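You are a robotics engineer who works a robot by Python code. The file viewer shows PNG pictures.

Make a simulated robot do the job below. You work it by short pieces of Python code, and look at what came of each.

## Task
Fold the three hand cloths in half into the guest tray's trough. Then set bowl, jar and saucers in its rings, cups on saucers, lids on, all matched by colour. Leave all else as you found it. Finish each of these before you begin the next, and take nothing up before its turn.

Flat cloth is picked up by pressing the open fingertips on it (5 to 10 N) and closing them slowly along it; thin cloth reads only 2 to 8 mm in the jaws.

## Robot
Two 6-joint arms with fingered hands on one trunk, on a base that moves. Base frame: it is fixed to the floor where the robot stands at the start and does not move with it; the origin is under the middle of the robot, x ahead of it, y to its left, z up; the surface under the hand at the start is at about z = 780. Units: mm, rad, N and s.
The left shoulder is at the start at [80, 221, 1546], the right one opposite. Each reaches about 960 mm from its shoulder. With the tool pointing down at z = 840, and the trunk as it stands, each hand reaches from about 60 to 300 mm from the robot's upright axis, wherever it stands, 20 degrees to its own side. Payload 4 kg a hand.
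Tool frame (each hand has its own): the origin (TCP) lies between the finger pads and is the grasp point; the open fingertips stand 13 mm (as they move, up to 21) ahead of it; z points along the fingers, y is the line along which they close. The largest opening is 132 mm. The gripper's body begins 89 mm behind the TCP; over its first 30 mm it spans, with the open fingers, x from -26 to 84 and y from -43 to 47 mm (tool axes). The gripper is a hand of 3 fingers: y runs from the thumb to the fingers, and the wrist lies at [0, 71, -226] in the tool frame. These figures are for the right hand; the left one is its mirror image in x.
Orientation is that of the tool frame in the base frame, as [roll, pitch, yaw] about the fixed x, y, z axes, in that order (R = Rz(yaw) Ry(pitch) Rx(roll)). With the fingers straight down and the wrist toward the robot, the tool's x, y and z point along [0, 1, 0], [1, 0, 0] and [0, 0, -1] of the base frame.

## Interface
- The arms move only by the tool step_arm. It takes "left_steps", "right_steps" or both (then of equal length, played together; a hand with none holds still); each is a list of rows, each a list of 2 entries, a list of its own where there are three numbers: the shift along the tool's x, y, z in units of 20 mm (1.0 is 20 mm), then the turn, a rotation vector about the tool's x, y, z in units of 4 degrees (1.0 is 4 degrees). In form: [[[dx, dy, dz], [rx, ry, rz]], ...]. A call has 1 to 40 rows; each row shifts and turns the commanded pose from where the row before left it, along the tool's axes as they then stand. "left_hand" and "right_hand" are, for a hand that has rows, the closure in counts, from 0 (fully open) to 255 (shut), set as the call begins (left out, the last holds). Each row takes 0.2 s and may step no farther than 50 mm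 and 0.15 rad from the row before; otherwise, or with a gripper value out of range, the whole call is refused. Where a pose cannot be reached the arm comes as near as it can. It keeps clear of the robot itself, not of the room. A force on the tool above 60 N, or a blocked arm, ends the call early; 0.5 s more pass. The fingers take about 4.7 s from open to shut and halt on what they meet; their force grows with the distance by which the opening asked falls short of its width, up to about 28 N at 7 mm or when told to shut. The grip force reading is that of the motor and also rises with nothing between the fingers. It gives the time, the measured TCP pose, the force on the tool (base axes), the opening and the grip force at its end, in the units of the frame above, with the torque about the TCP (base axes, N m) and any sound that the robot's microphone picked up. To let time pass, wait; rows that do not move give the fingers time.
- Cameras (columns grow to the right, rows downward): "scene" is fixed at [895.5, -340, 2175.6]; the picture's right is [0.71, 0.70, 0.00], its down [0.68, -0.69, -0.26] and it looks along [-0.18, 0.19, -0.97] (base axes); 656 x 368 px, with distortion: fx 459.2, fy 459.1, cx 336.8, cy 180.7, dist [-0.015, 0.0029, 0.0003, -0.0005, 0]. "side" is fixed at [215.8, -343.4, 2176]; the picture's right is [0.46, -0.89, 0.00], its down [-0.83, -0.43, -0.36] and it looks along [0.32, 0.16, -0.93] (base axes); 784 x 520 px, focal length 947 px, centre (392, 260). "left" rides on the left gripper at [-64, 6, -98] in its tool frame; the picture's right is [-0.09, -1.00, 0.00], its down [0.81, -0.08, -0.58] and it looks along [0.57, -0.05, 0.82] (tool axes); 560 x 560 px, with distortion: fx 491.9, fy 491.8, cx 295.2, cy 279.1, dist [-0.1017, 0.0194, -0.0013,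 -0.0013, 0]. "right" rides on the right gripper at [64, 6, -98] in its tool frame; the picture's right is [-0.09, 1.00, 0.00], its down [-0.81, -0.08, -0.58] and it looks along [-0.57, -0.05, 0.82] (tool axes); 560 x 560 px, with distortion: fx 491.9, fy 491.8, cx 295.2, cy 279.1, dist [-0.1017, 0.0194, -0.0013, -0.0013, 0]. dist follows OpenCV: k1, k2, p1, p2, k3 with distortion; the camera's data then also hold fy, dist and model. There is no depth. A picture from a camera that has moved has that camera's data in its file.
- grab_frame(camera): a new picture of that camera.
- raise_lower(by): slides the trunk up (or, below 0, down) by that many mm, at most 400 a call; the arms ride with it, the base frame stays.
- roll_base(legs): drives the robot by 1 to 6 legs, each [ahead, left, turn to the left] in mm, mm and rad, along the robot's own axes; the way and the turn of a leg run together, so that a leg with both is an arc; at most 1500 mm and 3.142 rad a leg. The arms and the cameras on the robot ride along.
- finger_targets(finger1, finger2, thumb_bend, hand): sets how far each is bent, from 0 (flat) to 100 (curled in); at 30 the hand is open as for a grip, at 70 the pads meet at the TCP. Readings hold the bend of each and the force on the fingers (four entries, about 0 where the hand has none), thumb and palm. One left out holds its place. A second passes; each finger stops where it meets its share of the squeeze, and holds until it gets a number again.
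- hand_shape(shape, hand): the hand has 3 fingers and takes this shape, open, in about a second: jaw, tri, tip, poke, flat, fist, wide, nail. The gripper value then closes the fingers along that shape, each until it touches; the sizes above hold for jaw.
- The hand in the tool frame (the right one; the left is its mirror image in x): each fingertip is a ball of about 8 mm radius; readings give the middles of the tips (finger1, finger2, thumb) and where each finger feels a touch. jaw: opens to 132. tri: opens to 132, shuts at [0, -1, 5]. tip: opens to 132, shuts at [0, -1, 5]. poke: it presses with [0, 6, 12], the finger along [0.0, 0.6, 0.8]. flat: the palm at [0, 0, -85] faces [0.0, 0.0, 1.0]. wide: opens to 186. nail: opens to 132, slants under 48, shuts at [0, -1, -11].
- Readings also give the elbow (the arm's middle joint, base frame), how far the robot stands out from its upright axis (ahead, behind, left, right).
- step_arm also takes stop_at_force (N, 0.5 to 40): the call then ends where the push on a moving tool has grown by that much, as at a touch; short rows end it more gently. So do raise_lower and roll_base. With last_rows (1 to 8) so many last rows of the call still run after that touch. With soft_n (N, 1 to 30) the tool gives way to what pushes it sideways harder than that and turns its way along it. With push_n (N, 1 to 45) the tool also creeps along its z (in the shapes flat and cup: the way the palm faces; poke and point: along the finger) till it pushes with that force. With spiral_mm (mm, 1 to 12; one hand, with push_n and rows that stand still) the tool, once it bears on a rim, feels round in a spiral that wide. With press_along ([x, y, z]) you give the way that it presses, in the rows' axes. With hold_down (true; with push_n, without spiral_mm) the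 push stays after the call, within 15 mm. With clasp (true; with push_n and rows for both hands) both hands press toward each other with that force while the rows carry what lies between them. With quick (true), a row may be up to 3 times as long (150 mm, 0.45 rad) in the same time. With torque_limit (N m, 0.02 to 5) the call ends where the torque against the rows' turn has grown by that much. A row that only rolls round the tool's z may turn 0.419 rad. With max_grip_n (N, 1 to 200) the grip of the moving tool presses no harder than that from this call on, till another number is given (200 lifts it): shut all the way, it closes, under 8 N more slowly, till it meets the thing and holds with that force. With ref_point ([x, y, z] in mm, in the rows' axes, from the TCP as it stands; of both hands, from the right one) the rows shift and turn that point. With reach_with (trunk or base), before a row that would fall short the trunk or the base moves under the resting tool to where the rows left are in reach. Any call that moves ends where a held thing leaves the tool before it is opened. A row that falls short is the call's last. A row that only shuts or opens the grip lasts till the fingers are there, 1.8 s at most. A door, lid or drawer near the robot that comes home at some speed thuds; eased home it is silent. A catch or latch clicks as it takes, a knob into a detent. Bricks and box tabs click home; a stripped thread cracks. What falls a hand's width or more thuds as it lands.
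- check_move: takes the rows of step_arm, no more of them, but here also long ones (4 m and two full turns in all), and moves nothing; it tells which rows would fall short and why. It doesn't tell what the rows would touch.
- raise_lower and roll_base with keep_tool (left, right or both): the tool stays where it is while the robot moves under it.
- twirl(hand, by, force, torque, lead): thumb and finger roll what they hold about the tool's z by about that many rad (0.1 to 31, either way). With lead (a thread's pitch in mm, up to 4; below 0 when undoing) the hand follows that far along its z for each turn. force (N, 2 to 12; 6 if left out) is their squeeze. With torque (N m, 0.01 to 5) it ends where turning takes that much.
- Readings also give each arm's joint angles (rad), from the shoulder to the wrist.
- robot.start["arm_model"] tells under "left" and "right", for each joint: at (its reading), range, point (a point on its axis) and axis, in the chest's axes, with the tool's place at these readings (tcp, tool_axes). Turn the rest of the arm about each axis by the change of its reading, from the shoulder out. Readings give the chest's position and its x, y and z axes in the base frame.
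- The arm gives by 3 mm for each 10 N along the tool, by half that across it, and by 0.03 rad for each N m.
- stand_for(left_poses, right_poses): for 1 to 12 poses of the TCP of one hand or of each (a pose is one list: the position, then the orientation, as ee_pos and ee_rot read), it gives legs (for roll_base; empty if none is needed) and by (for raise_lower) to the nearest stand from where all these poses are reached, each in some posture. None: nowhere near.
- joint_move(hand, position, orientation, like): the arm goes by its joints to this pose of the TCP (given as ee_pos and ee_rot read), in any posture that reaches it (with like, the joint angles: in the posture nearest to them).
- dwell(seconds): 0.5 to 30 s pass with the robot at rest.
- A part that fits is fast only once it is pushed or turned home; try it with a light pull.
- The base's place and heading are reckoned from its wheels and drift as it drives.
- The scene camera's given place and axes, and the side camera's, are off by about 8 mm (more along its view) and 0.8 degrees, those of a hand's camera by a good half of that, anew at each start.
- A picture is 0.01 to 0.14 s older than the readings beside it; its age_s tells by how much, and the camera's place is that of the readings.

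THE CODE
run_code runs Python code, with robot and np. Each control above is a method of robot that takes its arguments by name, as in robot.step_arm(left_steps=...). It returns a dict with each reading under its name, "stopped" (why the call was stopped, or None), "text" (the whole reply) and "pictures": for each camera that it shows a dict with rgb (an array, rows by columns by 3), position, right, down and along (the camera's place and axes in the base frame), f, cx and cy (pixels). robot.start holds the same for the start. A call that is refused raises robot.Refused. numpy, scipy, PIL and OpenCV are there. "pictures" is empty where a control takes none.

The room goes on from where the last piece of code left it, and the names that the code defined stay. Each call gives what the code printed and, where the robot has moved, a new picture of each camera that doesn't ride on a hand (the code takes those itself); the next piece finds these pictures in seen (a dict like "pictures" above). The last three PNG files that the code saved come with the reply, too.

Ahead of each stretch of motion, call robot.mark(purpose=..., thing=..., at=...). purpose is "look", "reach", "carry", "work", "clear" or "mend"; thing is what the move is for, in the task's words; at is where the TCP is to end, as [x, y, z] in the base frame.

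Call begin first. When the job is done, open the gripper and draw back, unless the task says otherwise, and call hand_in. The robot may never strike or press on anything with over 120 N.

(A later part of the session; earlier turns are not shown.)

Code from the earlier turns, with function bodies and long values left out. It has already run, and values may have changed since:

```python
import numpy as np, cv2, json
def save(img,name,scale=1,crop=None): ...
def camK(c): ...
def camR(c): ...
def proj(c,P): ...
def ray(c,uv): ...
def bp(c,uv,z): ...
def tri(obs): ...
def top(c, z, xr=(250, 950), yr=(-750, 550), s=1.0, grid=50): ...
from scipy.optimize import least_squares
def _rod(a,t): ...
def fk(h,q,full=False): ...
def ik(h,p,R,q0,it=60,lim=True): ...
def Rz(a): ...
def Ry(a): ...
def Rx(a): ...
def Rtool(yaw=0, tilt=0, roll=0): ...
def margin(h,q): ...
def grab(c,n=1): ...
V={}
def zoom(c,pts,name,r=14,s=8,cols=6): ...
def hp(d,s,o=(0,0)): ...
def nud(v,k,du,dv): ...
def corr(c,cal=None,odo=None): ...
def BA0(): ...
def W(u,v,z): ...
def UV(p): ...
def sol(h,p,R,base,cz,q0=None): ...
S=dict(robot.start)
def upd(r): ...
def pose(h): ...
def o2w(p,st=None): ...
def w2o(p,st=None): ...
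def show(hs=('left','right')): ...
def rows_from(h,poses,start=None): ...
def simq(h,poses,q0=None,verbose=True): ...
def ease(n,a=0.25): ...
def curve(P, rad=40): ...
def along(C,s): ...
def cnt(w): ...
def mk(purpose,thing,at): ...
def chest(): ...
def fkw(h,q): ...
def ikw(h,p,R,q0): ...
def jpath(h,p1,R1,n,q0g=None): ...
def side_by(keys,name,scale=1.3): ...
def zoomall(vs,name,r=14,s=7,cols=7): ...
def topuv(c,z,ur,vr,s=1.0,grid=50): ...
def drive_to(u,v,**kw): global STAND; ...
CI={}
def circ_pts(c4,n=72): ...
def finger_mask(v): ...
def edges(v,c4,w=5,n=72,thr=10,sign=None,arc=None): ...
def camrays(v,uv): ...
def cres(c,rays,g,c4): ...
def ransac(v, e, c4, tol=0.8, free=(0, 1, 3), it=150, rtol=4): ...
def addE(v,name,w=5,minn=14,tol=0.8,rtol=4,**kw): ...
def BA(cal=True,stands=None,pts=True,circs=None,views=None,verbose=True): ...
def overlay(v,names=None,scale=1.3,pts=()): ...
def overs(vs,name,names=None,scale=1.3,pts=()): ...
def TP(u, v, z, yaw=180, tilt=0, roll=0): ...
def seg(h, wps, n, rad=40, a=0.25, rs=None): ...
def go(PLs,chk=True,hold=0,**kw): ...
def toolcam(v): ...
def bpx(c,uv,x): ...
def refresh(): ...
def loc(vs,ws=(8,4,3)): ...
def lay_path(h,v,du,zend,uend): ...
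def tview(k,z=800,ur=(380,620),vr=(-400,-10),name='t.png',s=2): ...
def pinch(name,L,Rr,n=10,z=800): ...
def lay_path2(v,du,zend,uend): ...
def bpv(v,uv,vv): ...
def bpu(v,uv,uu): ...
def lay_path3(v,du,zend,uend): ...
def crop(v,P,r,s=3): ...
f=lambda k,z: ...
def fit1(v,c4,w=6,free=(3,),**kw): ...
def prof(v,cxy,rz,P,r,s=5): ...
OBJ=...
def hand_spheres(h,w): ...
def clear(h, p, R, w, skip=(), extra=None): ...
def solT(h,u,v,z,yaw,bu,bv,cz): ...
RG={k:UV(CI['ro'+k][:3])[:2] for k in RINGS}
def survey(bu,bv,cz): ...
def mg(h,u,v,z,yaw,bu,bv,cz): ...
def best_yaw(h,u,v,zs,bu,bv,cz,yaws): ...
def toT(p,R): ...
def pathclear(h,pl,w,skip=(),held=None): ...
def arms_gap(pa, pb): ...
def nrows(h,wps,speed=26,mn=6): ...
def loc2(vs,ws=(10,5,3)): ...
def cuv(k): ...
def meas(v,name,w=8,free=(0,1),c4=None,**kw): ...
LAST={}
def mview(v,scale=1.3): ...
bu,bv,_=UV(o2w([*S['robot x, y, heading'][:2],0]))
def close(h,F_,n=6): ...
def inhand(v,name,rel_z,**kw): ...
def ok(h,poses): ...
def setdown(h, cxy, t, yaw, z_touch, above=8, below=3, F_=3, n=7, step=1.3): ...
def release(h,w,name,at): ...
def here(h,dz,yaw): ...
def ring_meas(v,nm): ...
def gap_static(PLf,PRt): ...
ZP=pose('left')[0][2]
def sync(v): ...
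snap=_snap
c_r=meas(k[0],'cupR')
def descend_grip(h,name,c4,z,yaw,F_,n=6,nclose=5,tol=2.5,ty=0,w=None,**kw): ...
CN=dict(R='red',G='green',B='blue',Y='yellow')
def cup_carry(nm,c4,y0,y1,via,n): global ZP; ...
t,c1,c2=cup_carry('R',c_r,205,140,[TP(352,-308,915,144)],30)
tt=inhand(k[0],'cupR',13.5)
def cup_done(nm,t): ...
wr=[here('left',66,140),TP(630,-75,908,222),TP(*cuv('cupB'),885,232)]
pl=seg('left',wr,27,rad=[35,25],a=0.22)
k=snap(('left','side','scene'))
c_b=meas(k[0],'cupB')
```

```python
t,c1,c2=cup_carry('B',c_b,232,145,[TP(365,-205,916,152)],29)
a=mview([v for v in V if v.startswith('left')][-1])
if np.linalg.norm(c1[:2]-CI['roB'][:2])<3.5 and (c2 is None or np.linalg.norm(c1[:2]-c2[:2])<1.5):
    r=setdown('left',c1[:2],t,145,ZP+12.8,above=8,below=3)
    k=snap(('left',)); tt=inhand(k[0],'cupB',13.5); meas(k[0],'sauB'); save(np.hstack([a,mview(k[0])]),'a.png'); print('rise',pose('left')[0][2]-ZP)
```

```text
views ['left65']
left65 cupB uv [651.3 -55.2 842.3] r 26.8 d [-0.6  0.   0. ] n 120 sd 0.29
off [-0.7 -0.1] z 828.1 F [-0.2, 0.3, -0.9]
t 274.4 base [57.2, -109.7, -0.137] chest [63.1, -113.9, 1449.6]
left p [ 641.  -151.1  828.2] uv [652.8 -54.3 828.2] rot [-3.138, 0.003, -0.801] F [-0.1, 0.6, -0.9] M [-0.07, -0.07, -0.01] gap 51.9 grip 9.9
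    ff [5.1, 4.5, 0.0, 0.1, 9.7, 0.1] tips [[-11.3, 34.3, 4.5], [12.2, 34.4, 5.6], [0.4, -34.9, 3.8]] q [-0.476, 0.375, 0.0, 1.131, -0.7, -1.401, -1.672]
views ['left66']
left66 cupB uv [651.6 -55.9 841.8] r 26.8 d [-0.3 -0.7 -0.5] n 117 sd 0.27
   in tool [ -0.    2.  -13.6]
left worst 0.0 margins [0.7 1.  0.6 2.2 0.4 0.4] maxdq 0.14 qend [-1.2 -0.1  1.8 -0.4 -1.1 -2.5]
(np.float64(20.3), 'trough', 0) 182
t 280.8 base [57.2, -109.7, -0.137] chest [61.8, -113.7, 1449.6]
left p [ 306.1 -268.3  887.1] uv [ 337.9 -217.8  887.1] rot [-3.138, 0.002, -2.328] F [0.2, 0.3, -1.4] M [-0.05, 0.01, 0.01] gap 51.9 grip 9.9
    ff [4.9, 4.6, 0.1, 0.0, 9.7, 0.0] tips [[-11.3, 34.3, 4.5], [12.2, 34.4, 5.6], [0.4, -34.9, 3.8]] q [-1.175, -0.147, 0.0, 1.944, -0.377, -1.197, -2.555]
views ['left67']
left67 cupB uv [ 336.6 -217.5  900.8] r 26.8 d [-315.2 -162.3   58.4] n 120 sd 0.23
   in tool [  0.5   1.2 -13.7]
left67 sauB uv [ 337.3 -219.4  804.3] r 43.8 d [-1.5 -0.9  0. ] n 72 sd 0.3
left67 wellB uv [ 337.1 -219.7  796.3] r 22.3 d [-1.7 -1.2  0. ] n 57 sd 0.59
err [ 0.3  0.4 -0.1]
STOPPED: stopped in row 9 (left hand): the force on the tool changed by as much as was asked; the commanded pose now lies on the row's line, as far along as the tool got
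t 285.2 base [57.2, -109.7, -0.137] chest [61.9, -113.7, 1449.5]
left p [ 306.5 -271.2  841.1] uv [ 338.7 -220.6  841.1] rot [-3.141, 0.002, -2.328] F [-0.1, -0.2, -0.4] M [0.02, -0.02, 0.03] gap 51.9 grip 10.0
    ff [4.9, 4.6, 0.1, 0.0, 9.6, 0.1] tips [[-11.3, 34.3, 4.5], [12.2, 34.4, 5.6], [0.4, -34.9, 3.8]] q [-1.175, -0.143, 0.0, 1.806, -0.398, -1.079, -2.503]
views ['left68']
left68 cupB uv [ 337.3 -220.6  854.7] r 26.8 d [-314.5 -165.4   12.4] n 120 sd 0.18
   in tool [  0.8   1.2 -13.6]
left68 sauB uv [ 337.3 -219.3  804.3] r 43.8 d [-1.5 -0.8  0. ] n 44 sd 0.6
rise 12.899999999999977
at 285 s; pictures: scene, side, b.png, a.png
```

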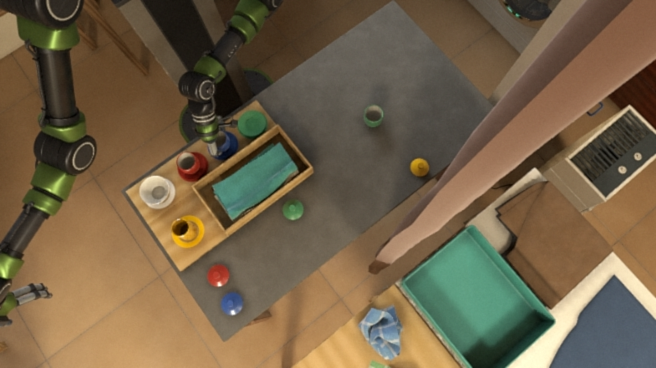

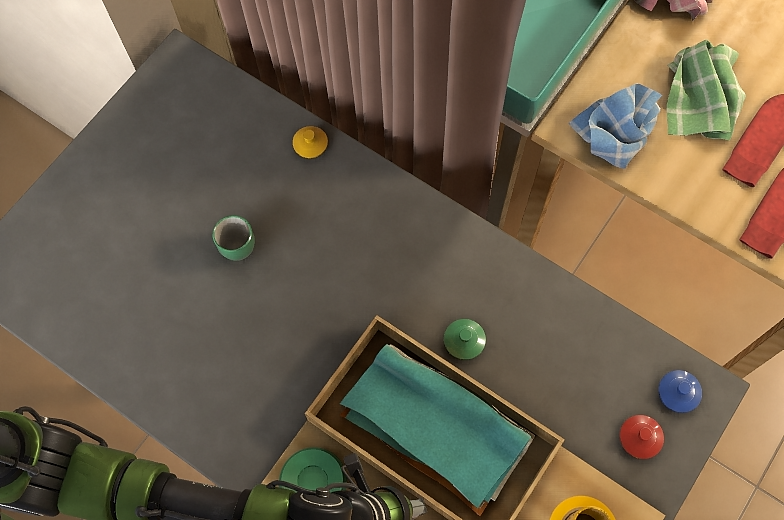

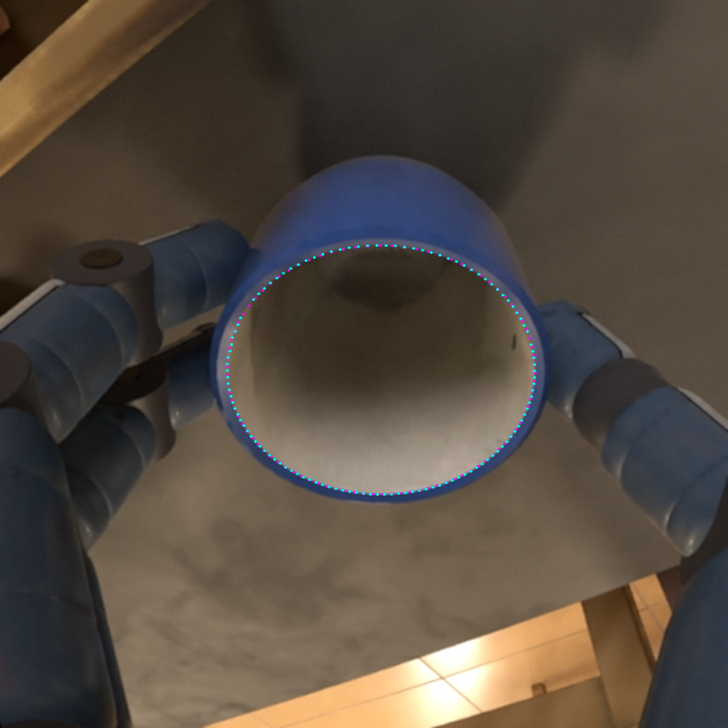

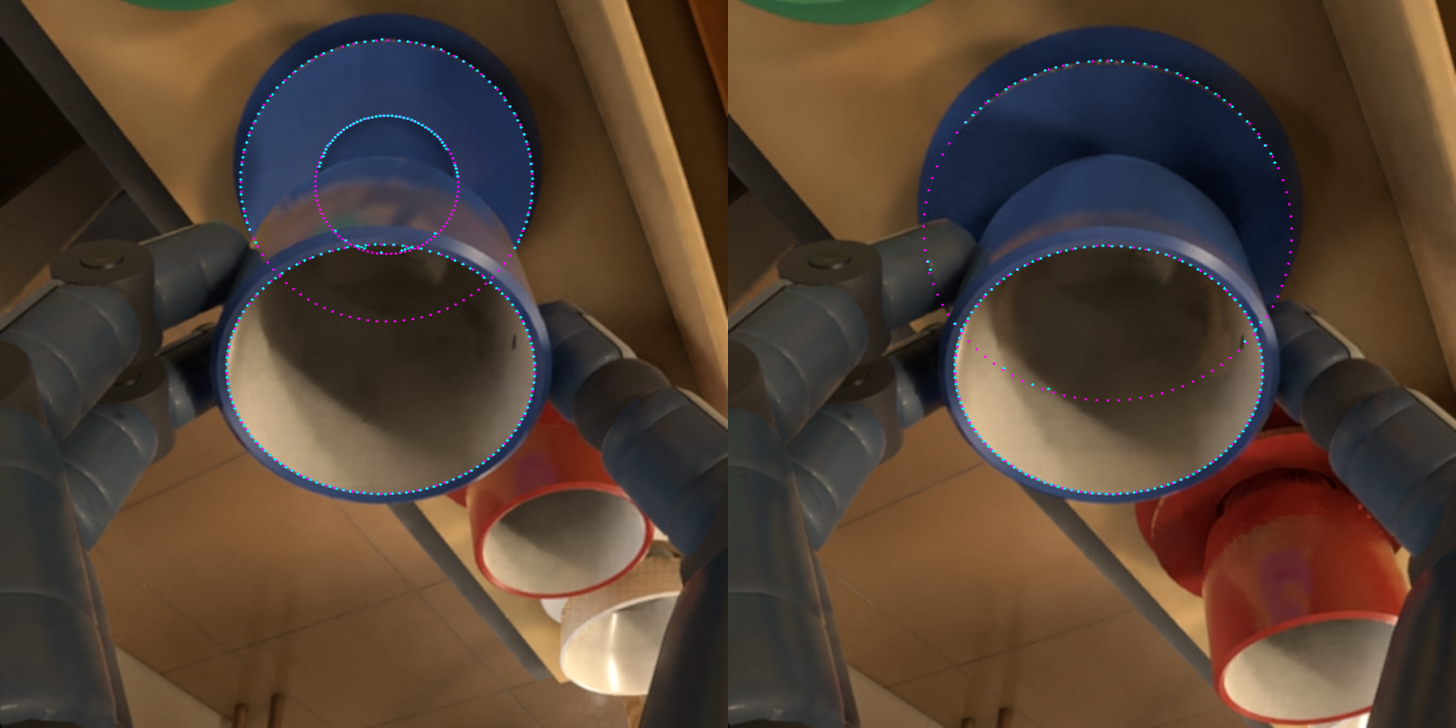

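```python
cup_done('B',tt)
mk('reach','green cup',W(*cuv('cupG'),828))
wr=[here('left',62,145),TP(555,185,903,214),TP(*cuv('cupG'),885,218)]
pl=seg('left',wr,26,rad=[35,25],a=0.22); simq('left',pl+[TP(*cuv('cupG'),828,218)]); print(pathclear('left',pl[4:],78),arms_gap(pl,None))
go({'left':pl}); show(('left',))
k=snap(('left','side','scene')); c_g=meas(k[0],'cupG'); save(mview(k[0]),'a.png')
```

```text
t 287.4 base [57.2, -109.7, -0.137] chest [61.8, -113.7, 1449.6]
left p [ 306.5 -270.2  840.6] uv [ 338.6 -219.6  840.6] rot [-3.141, 0.002, -2.328] F [-0.3, 0.2, -0.4] M [-0.02, -0.05, 0.01] gap 77.6 grip 0.0
    ff [0.1, 0.1, 0.0, 0.0, 0.0, 0.0] tips [[-12.1, 46.4, 4.6], [12.7, 47.2, 4.5], [-0.1, -48.2, 3.6]] q [-1.173, -0.145, 0.0, 1.808, -0.398, -1.075, -2.503]
left worst 0.0 margins [0.7 0.9 0.4 2.5 0.8 0.4] maxdq 0.16 qend [ 0.1 -0.   1.7 -0.4 -1.  -2.5]
(np.float64(32.5), 'cupG', 21) 187
t 293.1 base [57.2, -109.7, -0.137] chest [62.4, -112.9, 1449.6]
left p [591.8 124.1 883. ] uv [565.1 211.2 883. ] rot [3.142, -0.002, -1.045] F [-1.1, -0.3, -0.4] M [0.05, -0.2, 0.0] gap 77.7 grip 0.1
    ff [0.0, 0.0, 0.0, 0.1, 0.1, 0.0] tips [[-12.1, 46.4, 4.6], [12.7, 47.2, 4.5], [-0.1, -48.2, 3.6]] q [0.122, -0.058, 0.0, 1.843, -0.365, -1.185, -2.566]
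views ['left69', 'side69', 'scene69']
left69 cupG uv [564.8 212.2 842.3] r 26.8 d [-0.3  1.5  0. ] n 120 sd 0.13
at 293 s; pictures: scene, side, a.png
```

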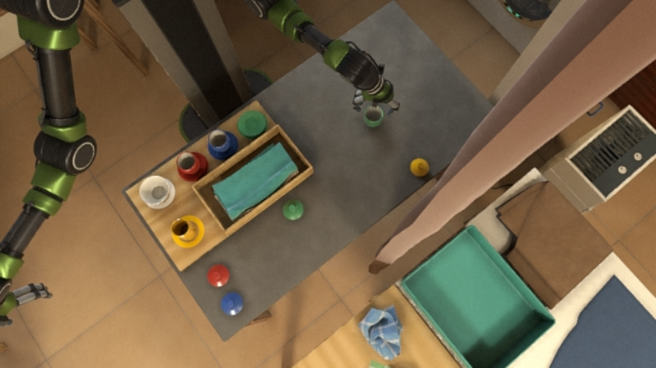

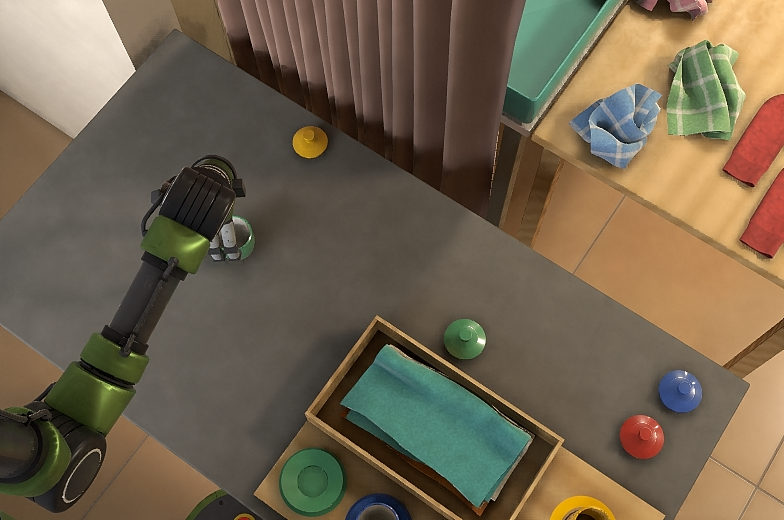

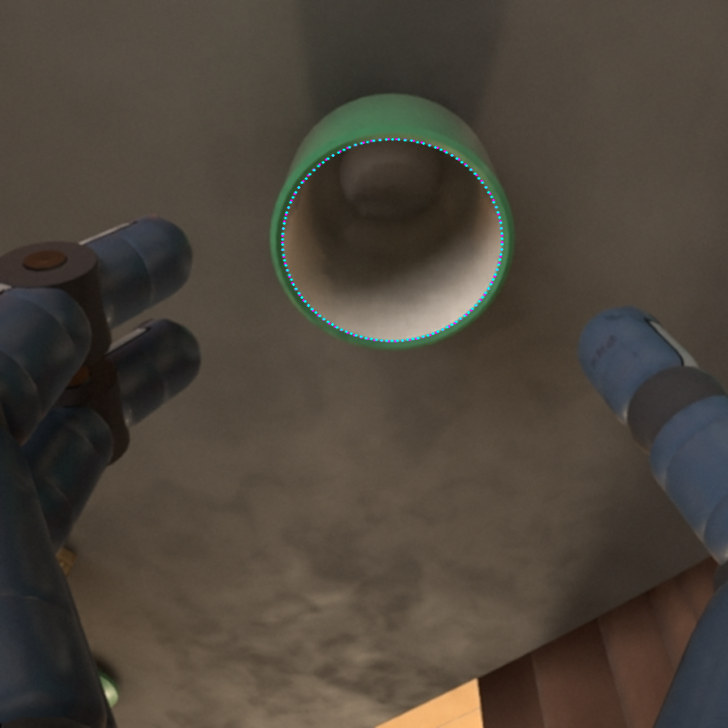

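```python
t,c1,c2=cup_carry('G',c_g,218,152,[TP(352,-82,912,157)],27)
a=mview([v for v in V if v.startswith('left')][-1])
if np.linalg.norm(c1[:2]-CI['roG'][:2])<3.5 and (c2 is None or np.linalg.norm(c1[:2]-c2[:2])<1.5):
    r=setdown('left',c1[:2],t,152,ZP+12.8,above=8,below=3)
    k=snap(('left',)); tt=inhand(k[0],'cupG',13.5); meas(k[0],'sauG'); save(np.hstack([a,mview(k[0])]),'a.png'); print('rise',pose('left')[0][2]-ZP)
```

```text
views ['left70']
left70 cupG uv [564.6 212.5 842.3] r 26.8 d [-0.5  1.7  0. ] n 120 sd 0.4
off [0.4 0.7] z 828.1 F [-0.5, 0.4, -0.1]
t 297.1 base [57.2, -109.7, -0.137] chest [62.6, -112.8, 1449.6]
left p [592.  125.4 827.9] uv [565.1 212.5 827.9] rot [3.136, 0.003, -1.054] F [-0.4, 0.4, -0.4] M [-0.07, -0.07, 0.0] gap 52.8 grip 9.9
    ff [5.4, 4.9, 0.0, 0.1, 10.3, 0.1] tips [[-11.6, 35.4, 5.0], [12.8, 33.4, 4.9], [-0.1, -35.4, 3.7]] q [0.127, -0.058, 0.0, 1.684, -0.386, -1.038, -2.515]
views ['left71']
left71 cupG uv [564.  211.7 841.9] r 26.8 d [-1.1  0.9 -0.4] n 120 sd 0.34
   in tool [ -0.    1.4 -14. ]
left worst 0.0 margins [0.9 0.7 0.3 2.5 0.7 0.3] maxdq 0.15 qend [-1.  -0.4  2.  -0.4 -1.  -2.5]
(np.float64(24.8), 'trough', 20) 274
t 303.0 base [57.2, -109.7, -0.137] chest [61.7, -113.0, 1449.6]
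left p [ 323.1 -156.   886.7] uv [ 338.8 -104.2  886.7] rot [-3.14, -0.004, -2.199] F [-0.2, 1.1, -1.6] M [-0.19, -0.03, 0.0] gap 52.8 grip 9.9
    ff [5.4, 5.1, 0.0, 0.0, 10.3, 0.0] tips [[-11.6, 35.4, 5.0], [12.8, 33.4, 4.9], [-0.1, -35.4, 3.7]] q [-1.004, -0.41, 0.0, 2.154, -0.356, -1.134, -2.576]
views ['left72']
left72 cupG uv [ 337.9 -104.1  901.2] r 26.8 d [-227.1 -314.9   58.9] n 99 sd 0.39
   in tool [  0.4   0.8 -14.5]
left72 sauG uv [ 338.1 -103.9  804.3] r 43.8 d [-0.8  0.1  0. ] n 62 sd 0.35
left72 wellG uv [ 337.8 -104.2  796.3] r 22.3 d [-1.  -0.2  0. ] n 57 sd 0.57
err [-0.2 -0.1  0.7]
STOPPED: stopped in row 9 (left hand): the force on the tool changed by as much as was asked; the commanded pose now lies on the row's line, as far along as the tool got
t 307.2 base [57.2, -109.7, -0.137] chest [61.8, -113.1, 1449.5]
left p [ 323.6 -156.2  840.6] uv [ 339.3 -104.4  840.6] rot [3.142, 0.005, -2.199] F [-0.2, 0.6, -0.8] M [-0.09, -0.06, -0.01] gap 52.9 grip 9.4
    ff [5.7, 5.2, 0.0, 0.0, 10.9, 0.0] tips [[-11.6, 35.4, 5.0], [12.8, 33.4, 4.9], [-0.1, -35.4, 3.7]] q [-1.009, -0.405, 0.0, 2.018, -0.389, -1.018, -2.519]
views ['left73']
left73 cupG uv [ 338.3 -104.6  854.8] r 26.8 d [-226.8 -315.3   12.5] n 117 sd 0.3
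   in tool [  0.6   0.8 -14.3]
left73 sauG uv [ 337.9 -103.6  804.3] r 43.8 d [-1.   0.4  0. ] n 39 sd 0.63
rise 12.700000000000045
at 307 s; pictures: scene, side, b.png, a.png
```

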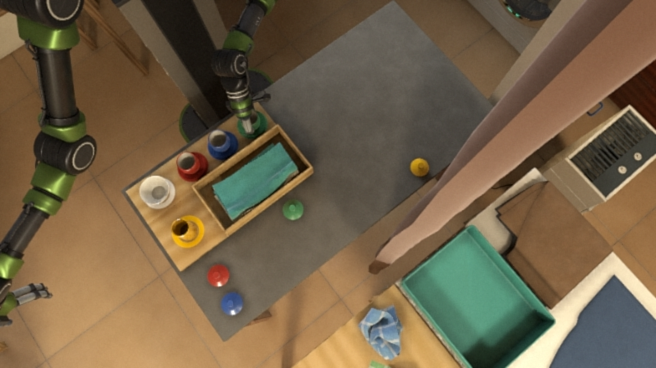

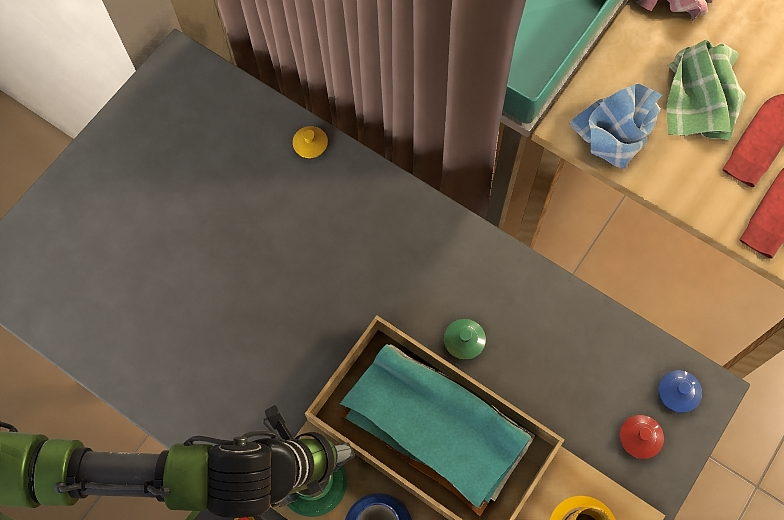

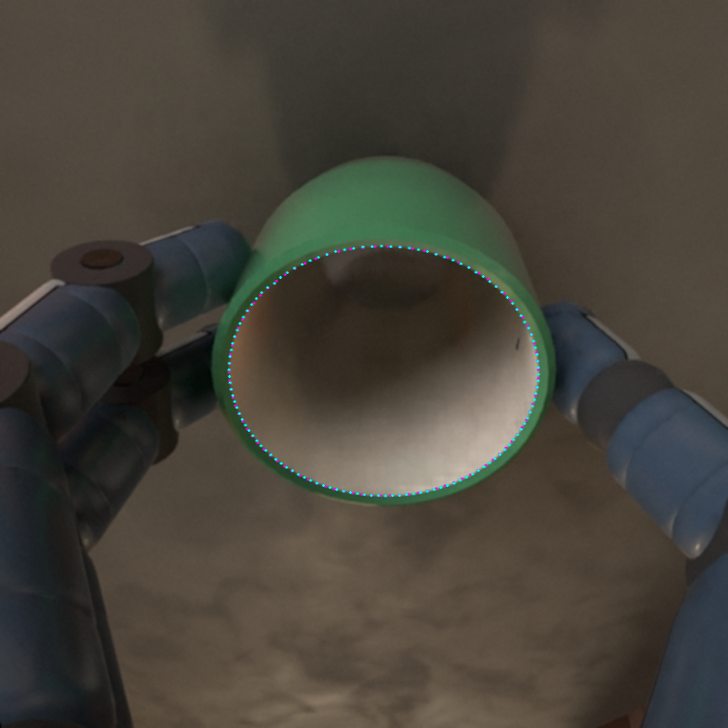

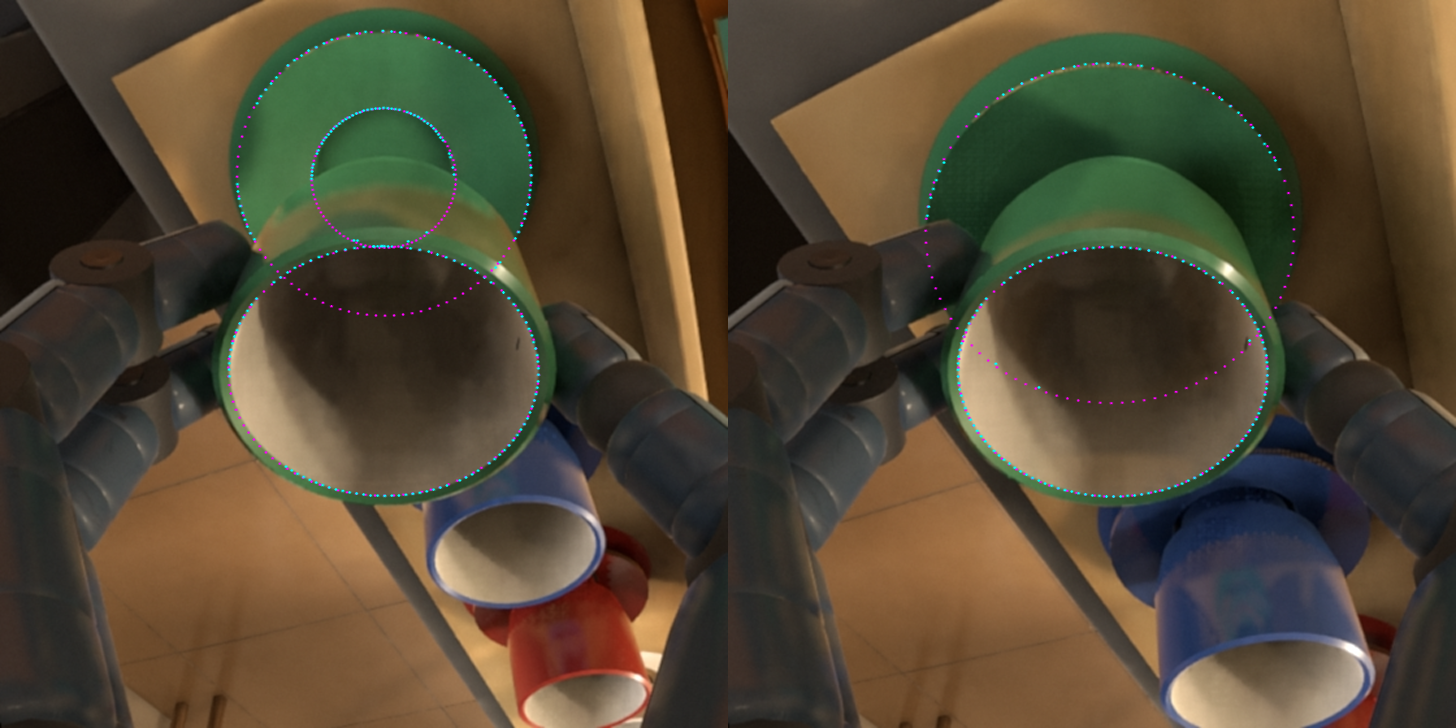

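```python
cup_done('G',tt)
cY=meas('left55','lidY',w=5); cG=meas('right42','lidG',w=5)
def prof2(v,cxy,rz,r,s):
    c=corr(V[v]); P=np.r_[cxy,798]; u=proj(c,P)[0]; im=crop(v,P,r,s)
    for rr,z in rz:
        for p in proj(c,circ_pts(np.r_[cxy,z,rr],40)[0]): cv2.circle(im,tuple(int(round(x*16)) for x in (p-u)*s+r*s),14,(255,0,255),-1,cv2.LINE_AA,4)
    return im[::-1,::-1]
rz=[(7.5,797),(9.5,810.5)]
save(np.hstack([prof2('left55',cY[:2],rz,85,4),prof2('right42',cG[:2],rz,85,4)]),'a.png')
save(np.hstack([prof2('right30',meas('right30','lidY')[:2],rz,56,6),prof2('left59',meas('left59','lidG')[:2],rz,56,6)]),'b.png')
for y in range(200,260,10): print(y,[round(float(mg('left',*cuv('lidY'),z,y,bu,bv,1450)),2) for z in(808,860,925)])
for y in range(130,190,10): print(y,[round(float(mg('left',*RG['Y'],z,y,bu,bv,1450)),2) for z in(885,925)],gap_static((*RG['Y'],925,y),(449,-882,931,93)))
```

```text
t 309.3 base [57.2, -109.7, -0.137] chest [61.7, -113.1, 1449.6]
left p [ 322.9 -155.8  840.2] uv [ 338.6 -104.1  840.2] rot [-3.14, 0.005, -2.199] F [-0.2, 0.4, -0.6] M [-0.07, -0.07, -0.01] gap 77.0 grip 0.0
    ff [0.0, 0.1, 0.0, 0.1, 0.1, 0.0] tips [[-12.5, 46.4, 4.3], [12.1, 46.3, 5.0], [-0.5, -47.8, 4.1]] q [-1.011, -0.407, 0.0, 2.018, -0.393, -1.016, -2.515]
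left55 lidY uv [778.7 228.7 788.8] r 29.2 d [0.7 1.5 0. ] n 105 sd 0.4
right42 lidG uv [ 641.7 -166.7  788.7] r 31.8 d [-0.  -0.8  0. ] n 65 sd 0.23
right30 lidY uv [779.2 228.6 788.8] r 29.2 d [1.1 1.5 0. ] n 98 sd 0.24
left59 lidG uv [ 641.3 -165.2  788.7] r 31.8 d [-0.4  0.7  0. ] n 75 sd 0.28
200 [0.41, 0.35, 0.31]
210 [0.44, 0.6, 0.53]
220 [0.37, 0.68, 0.74]
230 [0.25, 0.62, 0.82]
240 [-1.0, 0.54, 0.75]
250 [-1.0, 0.44, 0.66]
130 [0.31, 0.28] 92
140 [0.51, 0.52] 80
150 [0.45, 0.64] 69
160 [0.35, 0.58] 59
170 [0.17, 0.49] 51
180 [-1.0, 0.35] 46
at 309 s; pictures: scene, side, a.png, b.png
```

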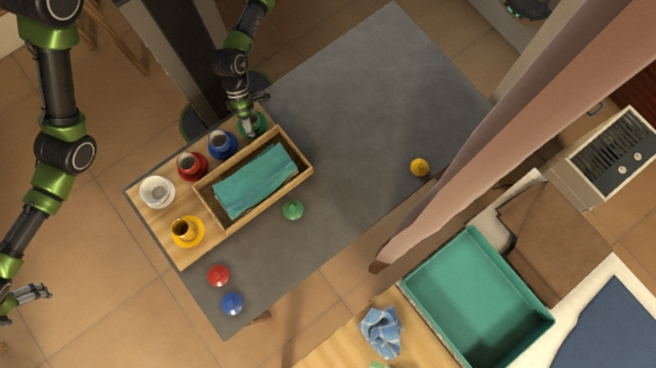

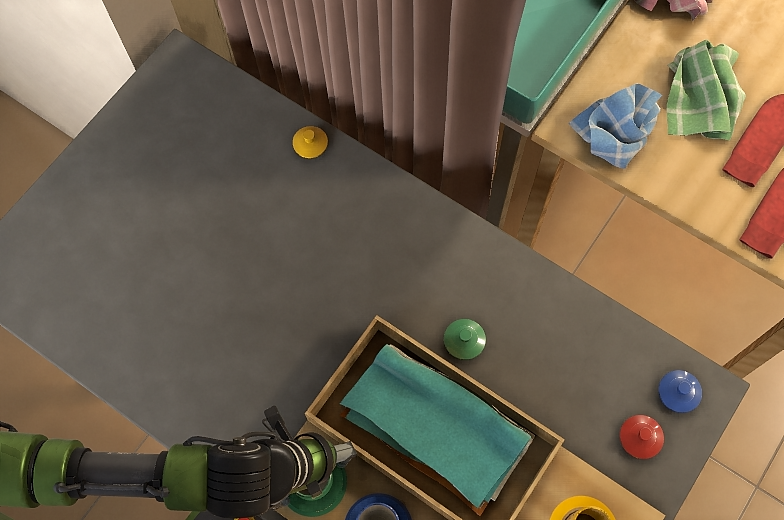

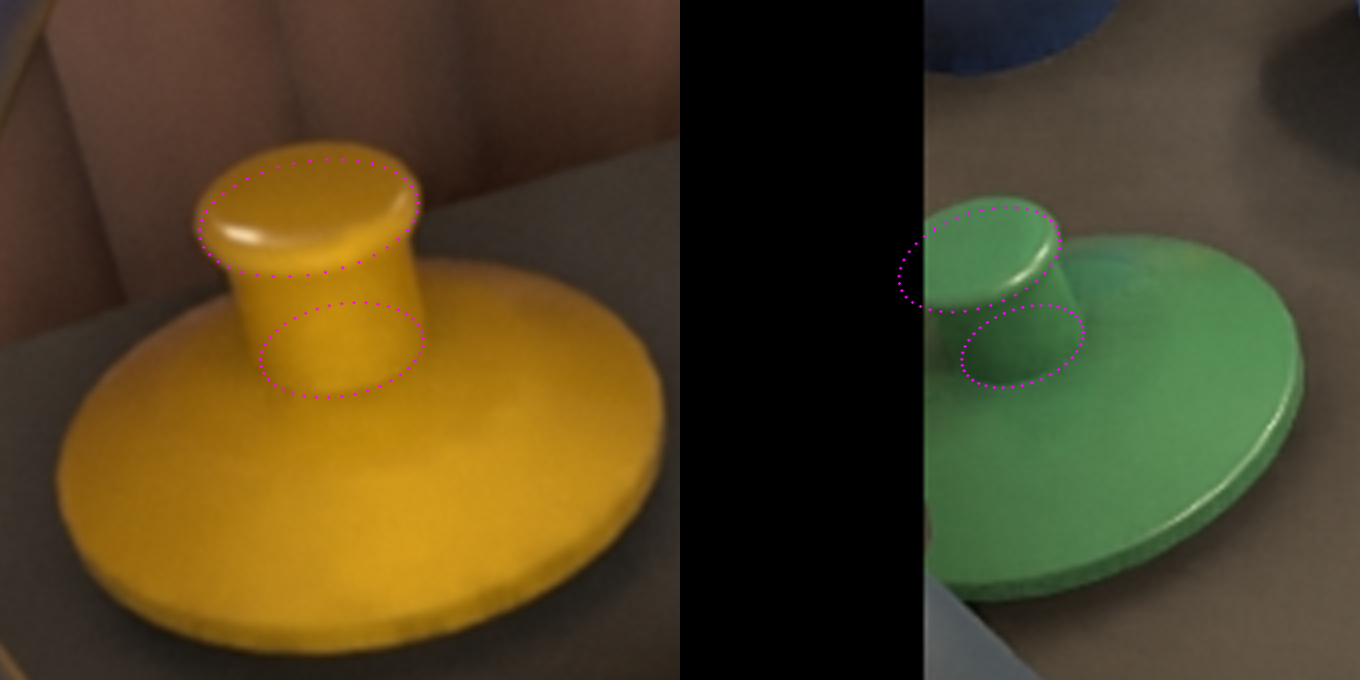

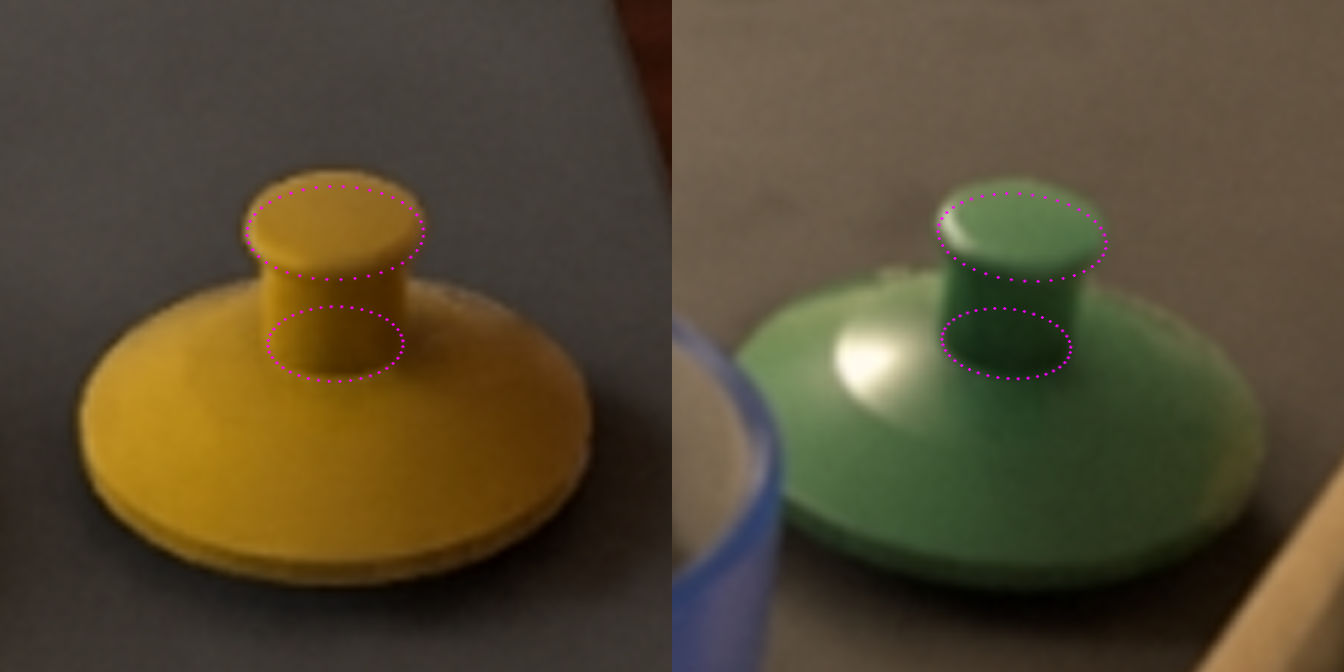

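```python
mk('reach','yellow lid',W(*cuv('lidY'),810))
pl=seg('left',[here('left',58,152),TP(400,-55,902,163)],9,rad=30,a=0.3)
go({'left':pl})
upd(robot.hand_shape(shape='tri',hand='left')); show(('left',))
wr=[TP(755,210,895,210),TP(778.7,228.6,858,212)]
pl=seg('left',wr,22,rad=35,a=0.25); simq('left',pl+[TP(778.7,228.6,808,212)]); print(pathclear('left',pl,100))
go({'left':pl},left_hand=cnt(36)); show(('left',))
k=snap(('left','side','scene')); l_y=meas(k[0],'lidY'); save(mview(k[0]),'a.png'); print(S['text'])
```

```text
t 312.5 base [57.2, -109.7, -0.137] chest [61.7, -113.1, 1449.6]
left p [ 391.2 -115.1  901.8] uv [400.4 -54.1 901.8] rot [3.135, -0.002, -2.012] F [0.0, -0.2, -0.9] M [0.01, -0.03, 0.01] gap 130.8 grip 0.1
    ff [0.0, 0.1, 0.0, 0.0, 0.0, 0.1] tips [[-11.6, 73.7, 5.6], [11.9, 72.9, 5.6], [0.1, -74.2, 4.3]] q [-0.712, -0.377, 0.0, 2.178, -0.279, -1.164, -2.704]
left worst 0.0 margins [1.2 0.8 0.4 2.4 0.8 0.1] maxdq 0.3 qend [ 0.1  0.7  0.6 -0.5 -0.7 -2.4]
(np.float64(41.6), 'cupG', 0)
t 317.4 base [57.2, -109.7, -0.137] chest [63.8, -112.9, 1449.6]
left p [805.7 110.8 858.5] uv [778.7 228.4 858.5] rot [3.14, -0.002, -1.161] F [-0.1, 0.1, -0.4] M [-0.03, -0.05, 0.0] gap 37.0 grip 0.1
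    ff [0.0, 0.1, 0.0, 0.0, 0.0, 0.0] tips [[-12.1, 25.8, 5.4], [12.7, 25.9, 4.8], [-0.1, -26.6, 3.8]] q [0.119, 0.557, 0.0, 0.932, -0.356, -0.869, -2.564]
views ['left74', 'side74', 'scene74']
left74 lidY uv [779.4 228.9 788.8] r 29.2 d [1.3 1.7 0. ] n 119 sd 0.37
time_s: 317.4
left_ee_pos: [805.7, 110.8, 858.5]
left_ee_rot: [3.14, -0.002, -1.161]
left_wrist_force: [-0.1, 0.1, -0.4]
left_moment: [-0.03, -0.05, 0.0]
left_finger_gap: 37.0
left_gripper_force: 0.1
left_shape: tri
left_bend: [59.0, 59.0, 59.0]
left_finger forces: [0.0, 0.1, 0.0, 0.0, 0.0, 0.0]
left_fingertips: [[-12.1, 25.8, 5.4], [12.7, 25.9, 4.8], [-0.1, -26.6, 3.8]]
left_joint angles: [0.119, 0.557, 0.0, 0.932, -0.356, -0.869, -2.564]
left_elbow: [401.0, 92.0, 1151.0]
right_ee_pos: [321.7, -943.0, 931.2]
right_ee_rot: [3.135, 0.002, 3.051]
right_wrist_force: [-0.1, -0.2, 0.0]
right_moment: [0.04, -0.01, -0.02]
right_finger_gap: 98.4
right_gripper_force: 0.1
right_shape: jaw
right_bend: [40.0, 40.0, 40.0]
right_finger forces: [0.0, 0.0, 0.0, 0.1, 0.1, 0.0]
right_fingertips: [[12.1, 58.0, 6.0], [-12.8, 57.6, 4.6], [0.6, -58.9, 3.7]]
right_joint angles: [1.045, 0.555, 0.0, 1.148, -0.333, -1.093, -2.602]
right_elbow: [195.0, -554.0, 1151.0]
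left joints allow a turn about the tool's z of: [0.175, -0.873]
trunk travel left (down, up): [-702.0, 138.0]
robot x, y, heading: [57.2, -109.7, -0.137]
stands out: [770.0, 290.0, 400.0, 870.0]
chest position: [63.8, -112.9, 1449.6]
chest axes: [[0.9902, -0.1396, -0.0027], [0.1396, 0.9902, 0.0011], [0.0025, -0.0015, 1.0]]
stops so far: 1
at 317 s; pictures: scene, side, a.png
```

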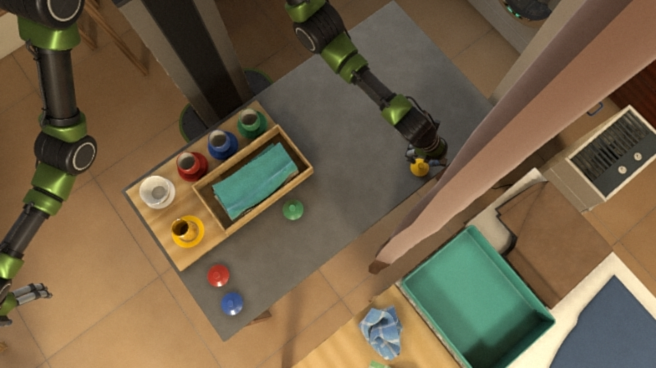

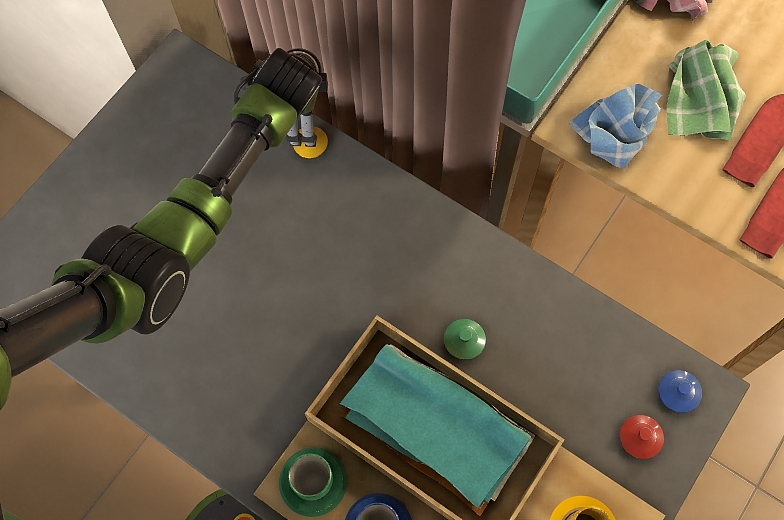

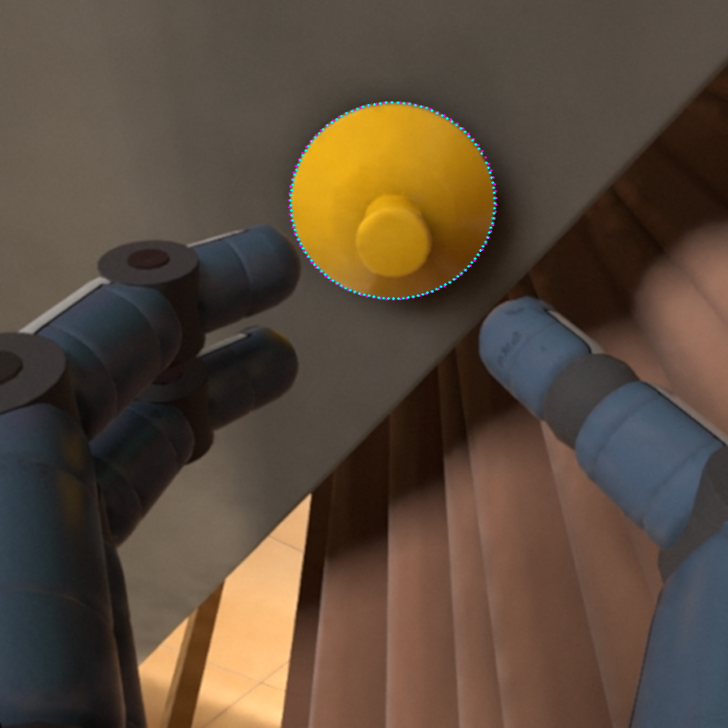

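```python
descend_grip('left','lidY',l_y,810.3,212,5,n=6,ty=2.5,nclose=8)
k=snap(('left',)); t0=inhand(k[0],'lidY',-21.5); a=mview(k[0]); save(a,'a.png'); ZP=pose('left')[0][2]
```

```text
views ['left75']
left75 lidY uv [778.9 228.8 788.8] r 29.2 d [0.8 1.6 0. ] n 80 sd 0.48
off [-0.9 -0.3] z 809.6 F [-0.2, 0.2, -0.3]
t 322.7 base [57.2, -109.7, -0.137] chest [63.2, -113.2, 1449.6]
left p [809.8 112.1 811.7] uv [782.5 230.2 811.7] rot [3.138, -0.002, -1.15] F [-0.4, -0.3, 3.2] M [-0.09, 0.09, -0.01] gap 8.0 grip 4.9
    ff [4.5, 3.9, 0.0, 0.0, 5.0, 0.1] tips [[-11.7, 8.6, 4.3], [12.6, 7.5, 5.4], [0.1, -17.7, 5.0]] q [0.12, 0.649, 0.0, 0.627, -0.447, -0.677, -2.436]
views ['left76']
left76 lidY uv [783.2 231.6 788.8] r 29.2 d [5.2 4.5 0. ] n 53 sd 0.38
   in tool [-0.9 -1.4 22.9]
at 323 s; pictures: scene, side, a.png
```

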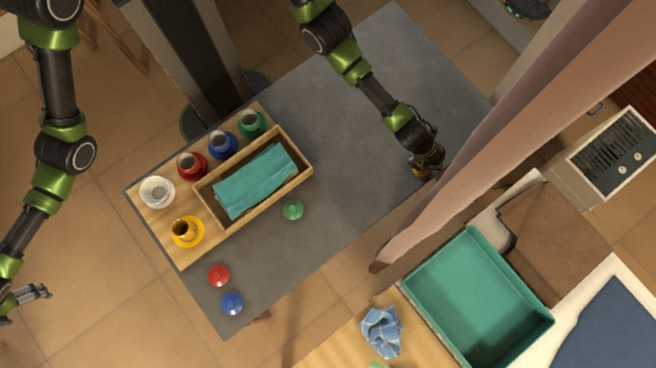

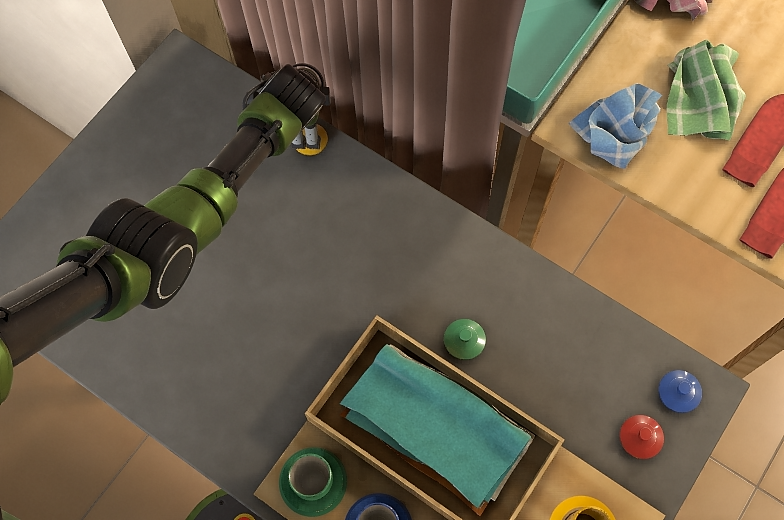

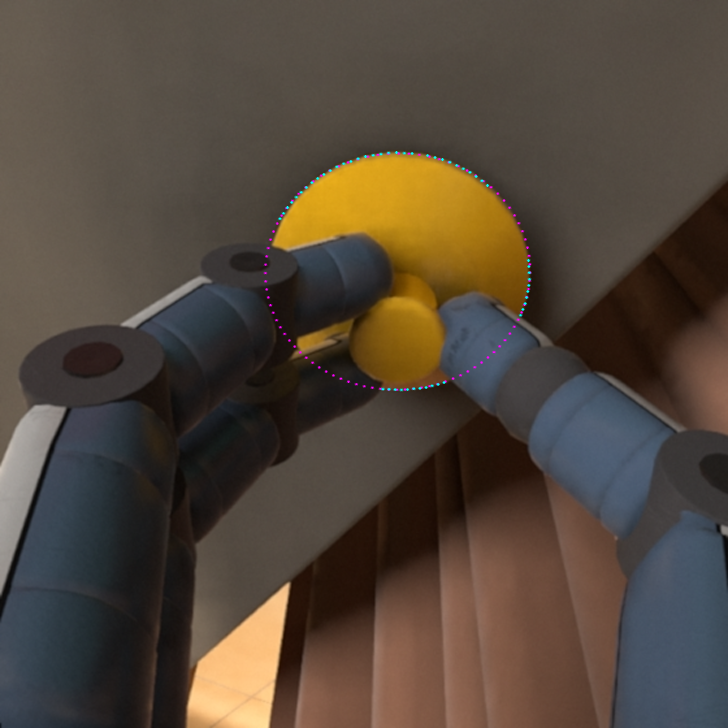

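```python
def tiltfit(v,name,w=3):
    # full pose of the circle found last in view v
    c4,e=LAST[(v,name)]; c=corr(V[v]); D=camrays(v,e[:,:2])@np.array([c['right'],c['down'],c['along']])
    def f_(x):
        nrm=np.array([x[3],x[4],1.]); tt_=((x[:3]-c['position'])@nrm)/(D@nrm); P=c['position']+D*tt_[:,None]
        return (np.linalg.norm(P-x[:3],axis=1)-c4[3])*e[:,2]
    s_=least_squares(f_,np.r_[c4[:3],0,0],loss='soft_l1',f_scale=0.5); print('   tilt deg',np.degrees(s_.x[3:]),'centre',UV(s_.x[:3]),'sd',np.std(s_.fun).round(2)); return s_.x
tiltfit(k[0],'lidY')
mk('carry','yellow lid',W(*RG['Y'],888))
go({'left':seg('left',[here('left',45,212)],6,a=0.5)}); show(('left',))
k=snap(('left',)); t=inhand(k[0],'lidY',-22.5); tiltfit(k[0],'lidY'); save(np.hstack([a,mview(k[0])]),'a.png')
```

```text
tilt deg [-1.7  0.5] centre [783.6 231.3 787.6] sd 0.24
t 324.4 base [57.2, -109.7, -0.137] chest [63.8, -112.9, 1449.6]
left p [808.4 112.3 854.6] uv [781.1 230.2 854.6] rot [-3.136, 0.003, -1.15] F [0.1, 0.5, -1.2] M [-0.09, -0.01, 0.0] gap 7.7 grip 3.4
    ff [2.6, 1.4, 0.0, 0.1, 3.5, 0.1] tips [[-11.7, 8.6, 4.3], [11.6, 8.1, 6.3], [-0.4, -16.0, 4.3]] q [0.117, 0.569, 0.0, 0.899, -0.379, -0.85, -2.539]
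views ['left77']
left77 lidY uv [782.8 230.7 825.5] r 29.2 d [ 4.7  3.5 36.6] n 47 sd 0.33
   in tool [ 0.6 -1.5 29.1]
   tilt deg [0.2 0.8] centre [782.9 230.5 825. ] sd 0.29
at 324 s; pictures: scene, side, a.png
```

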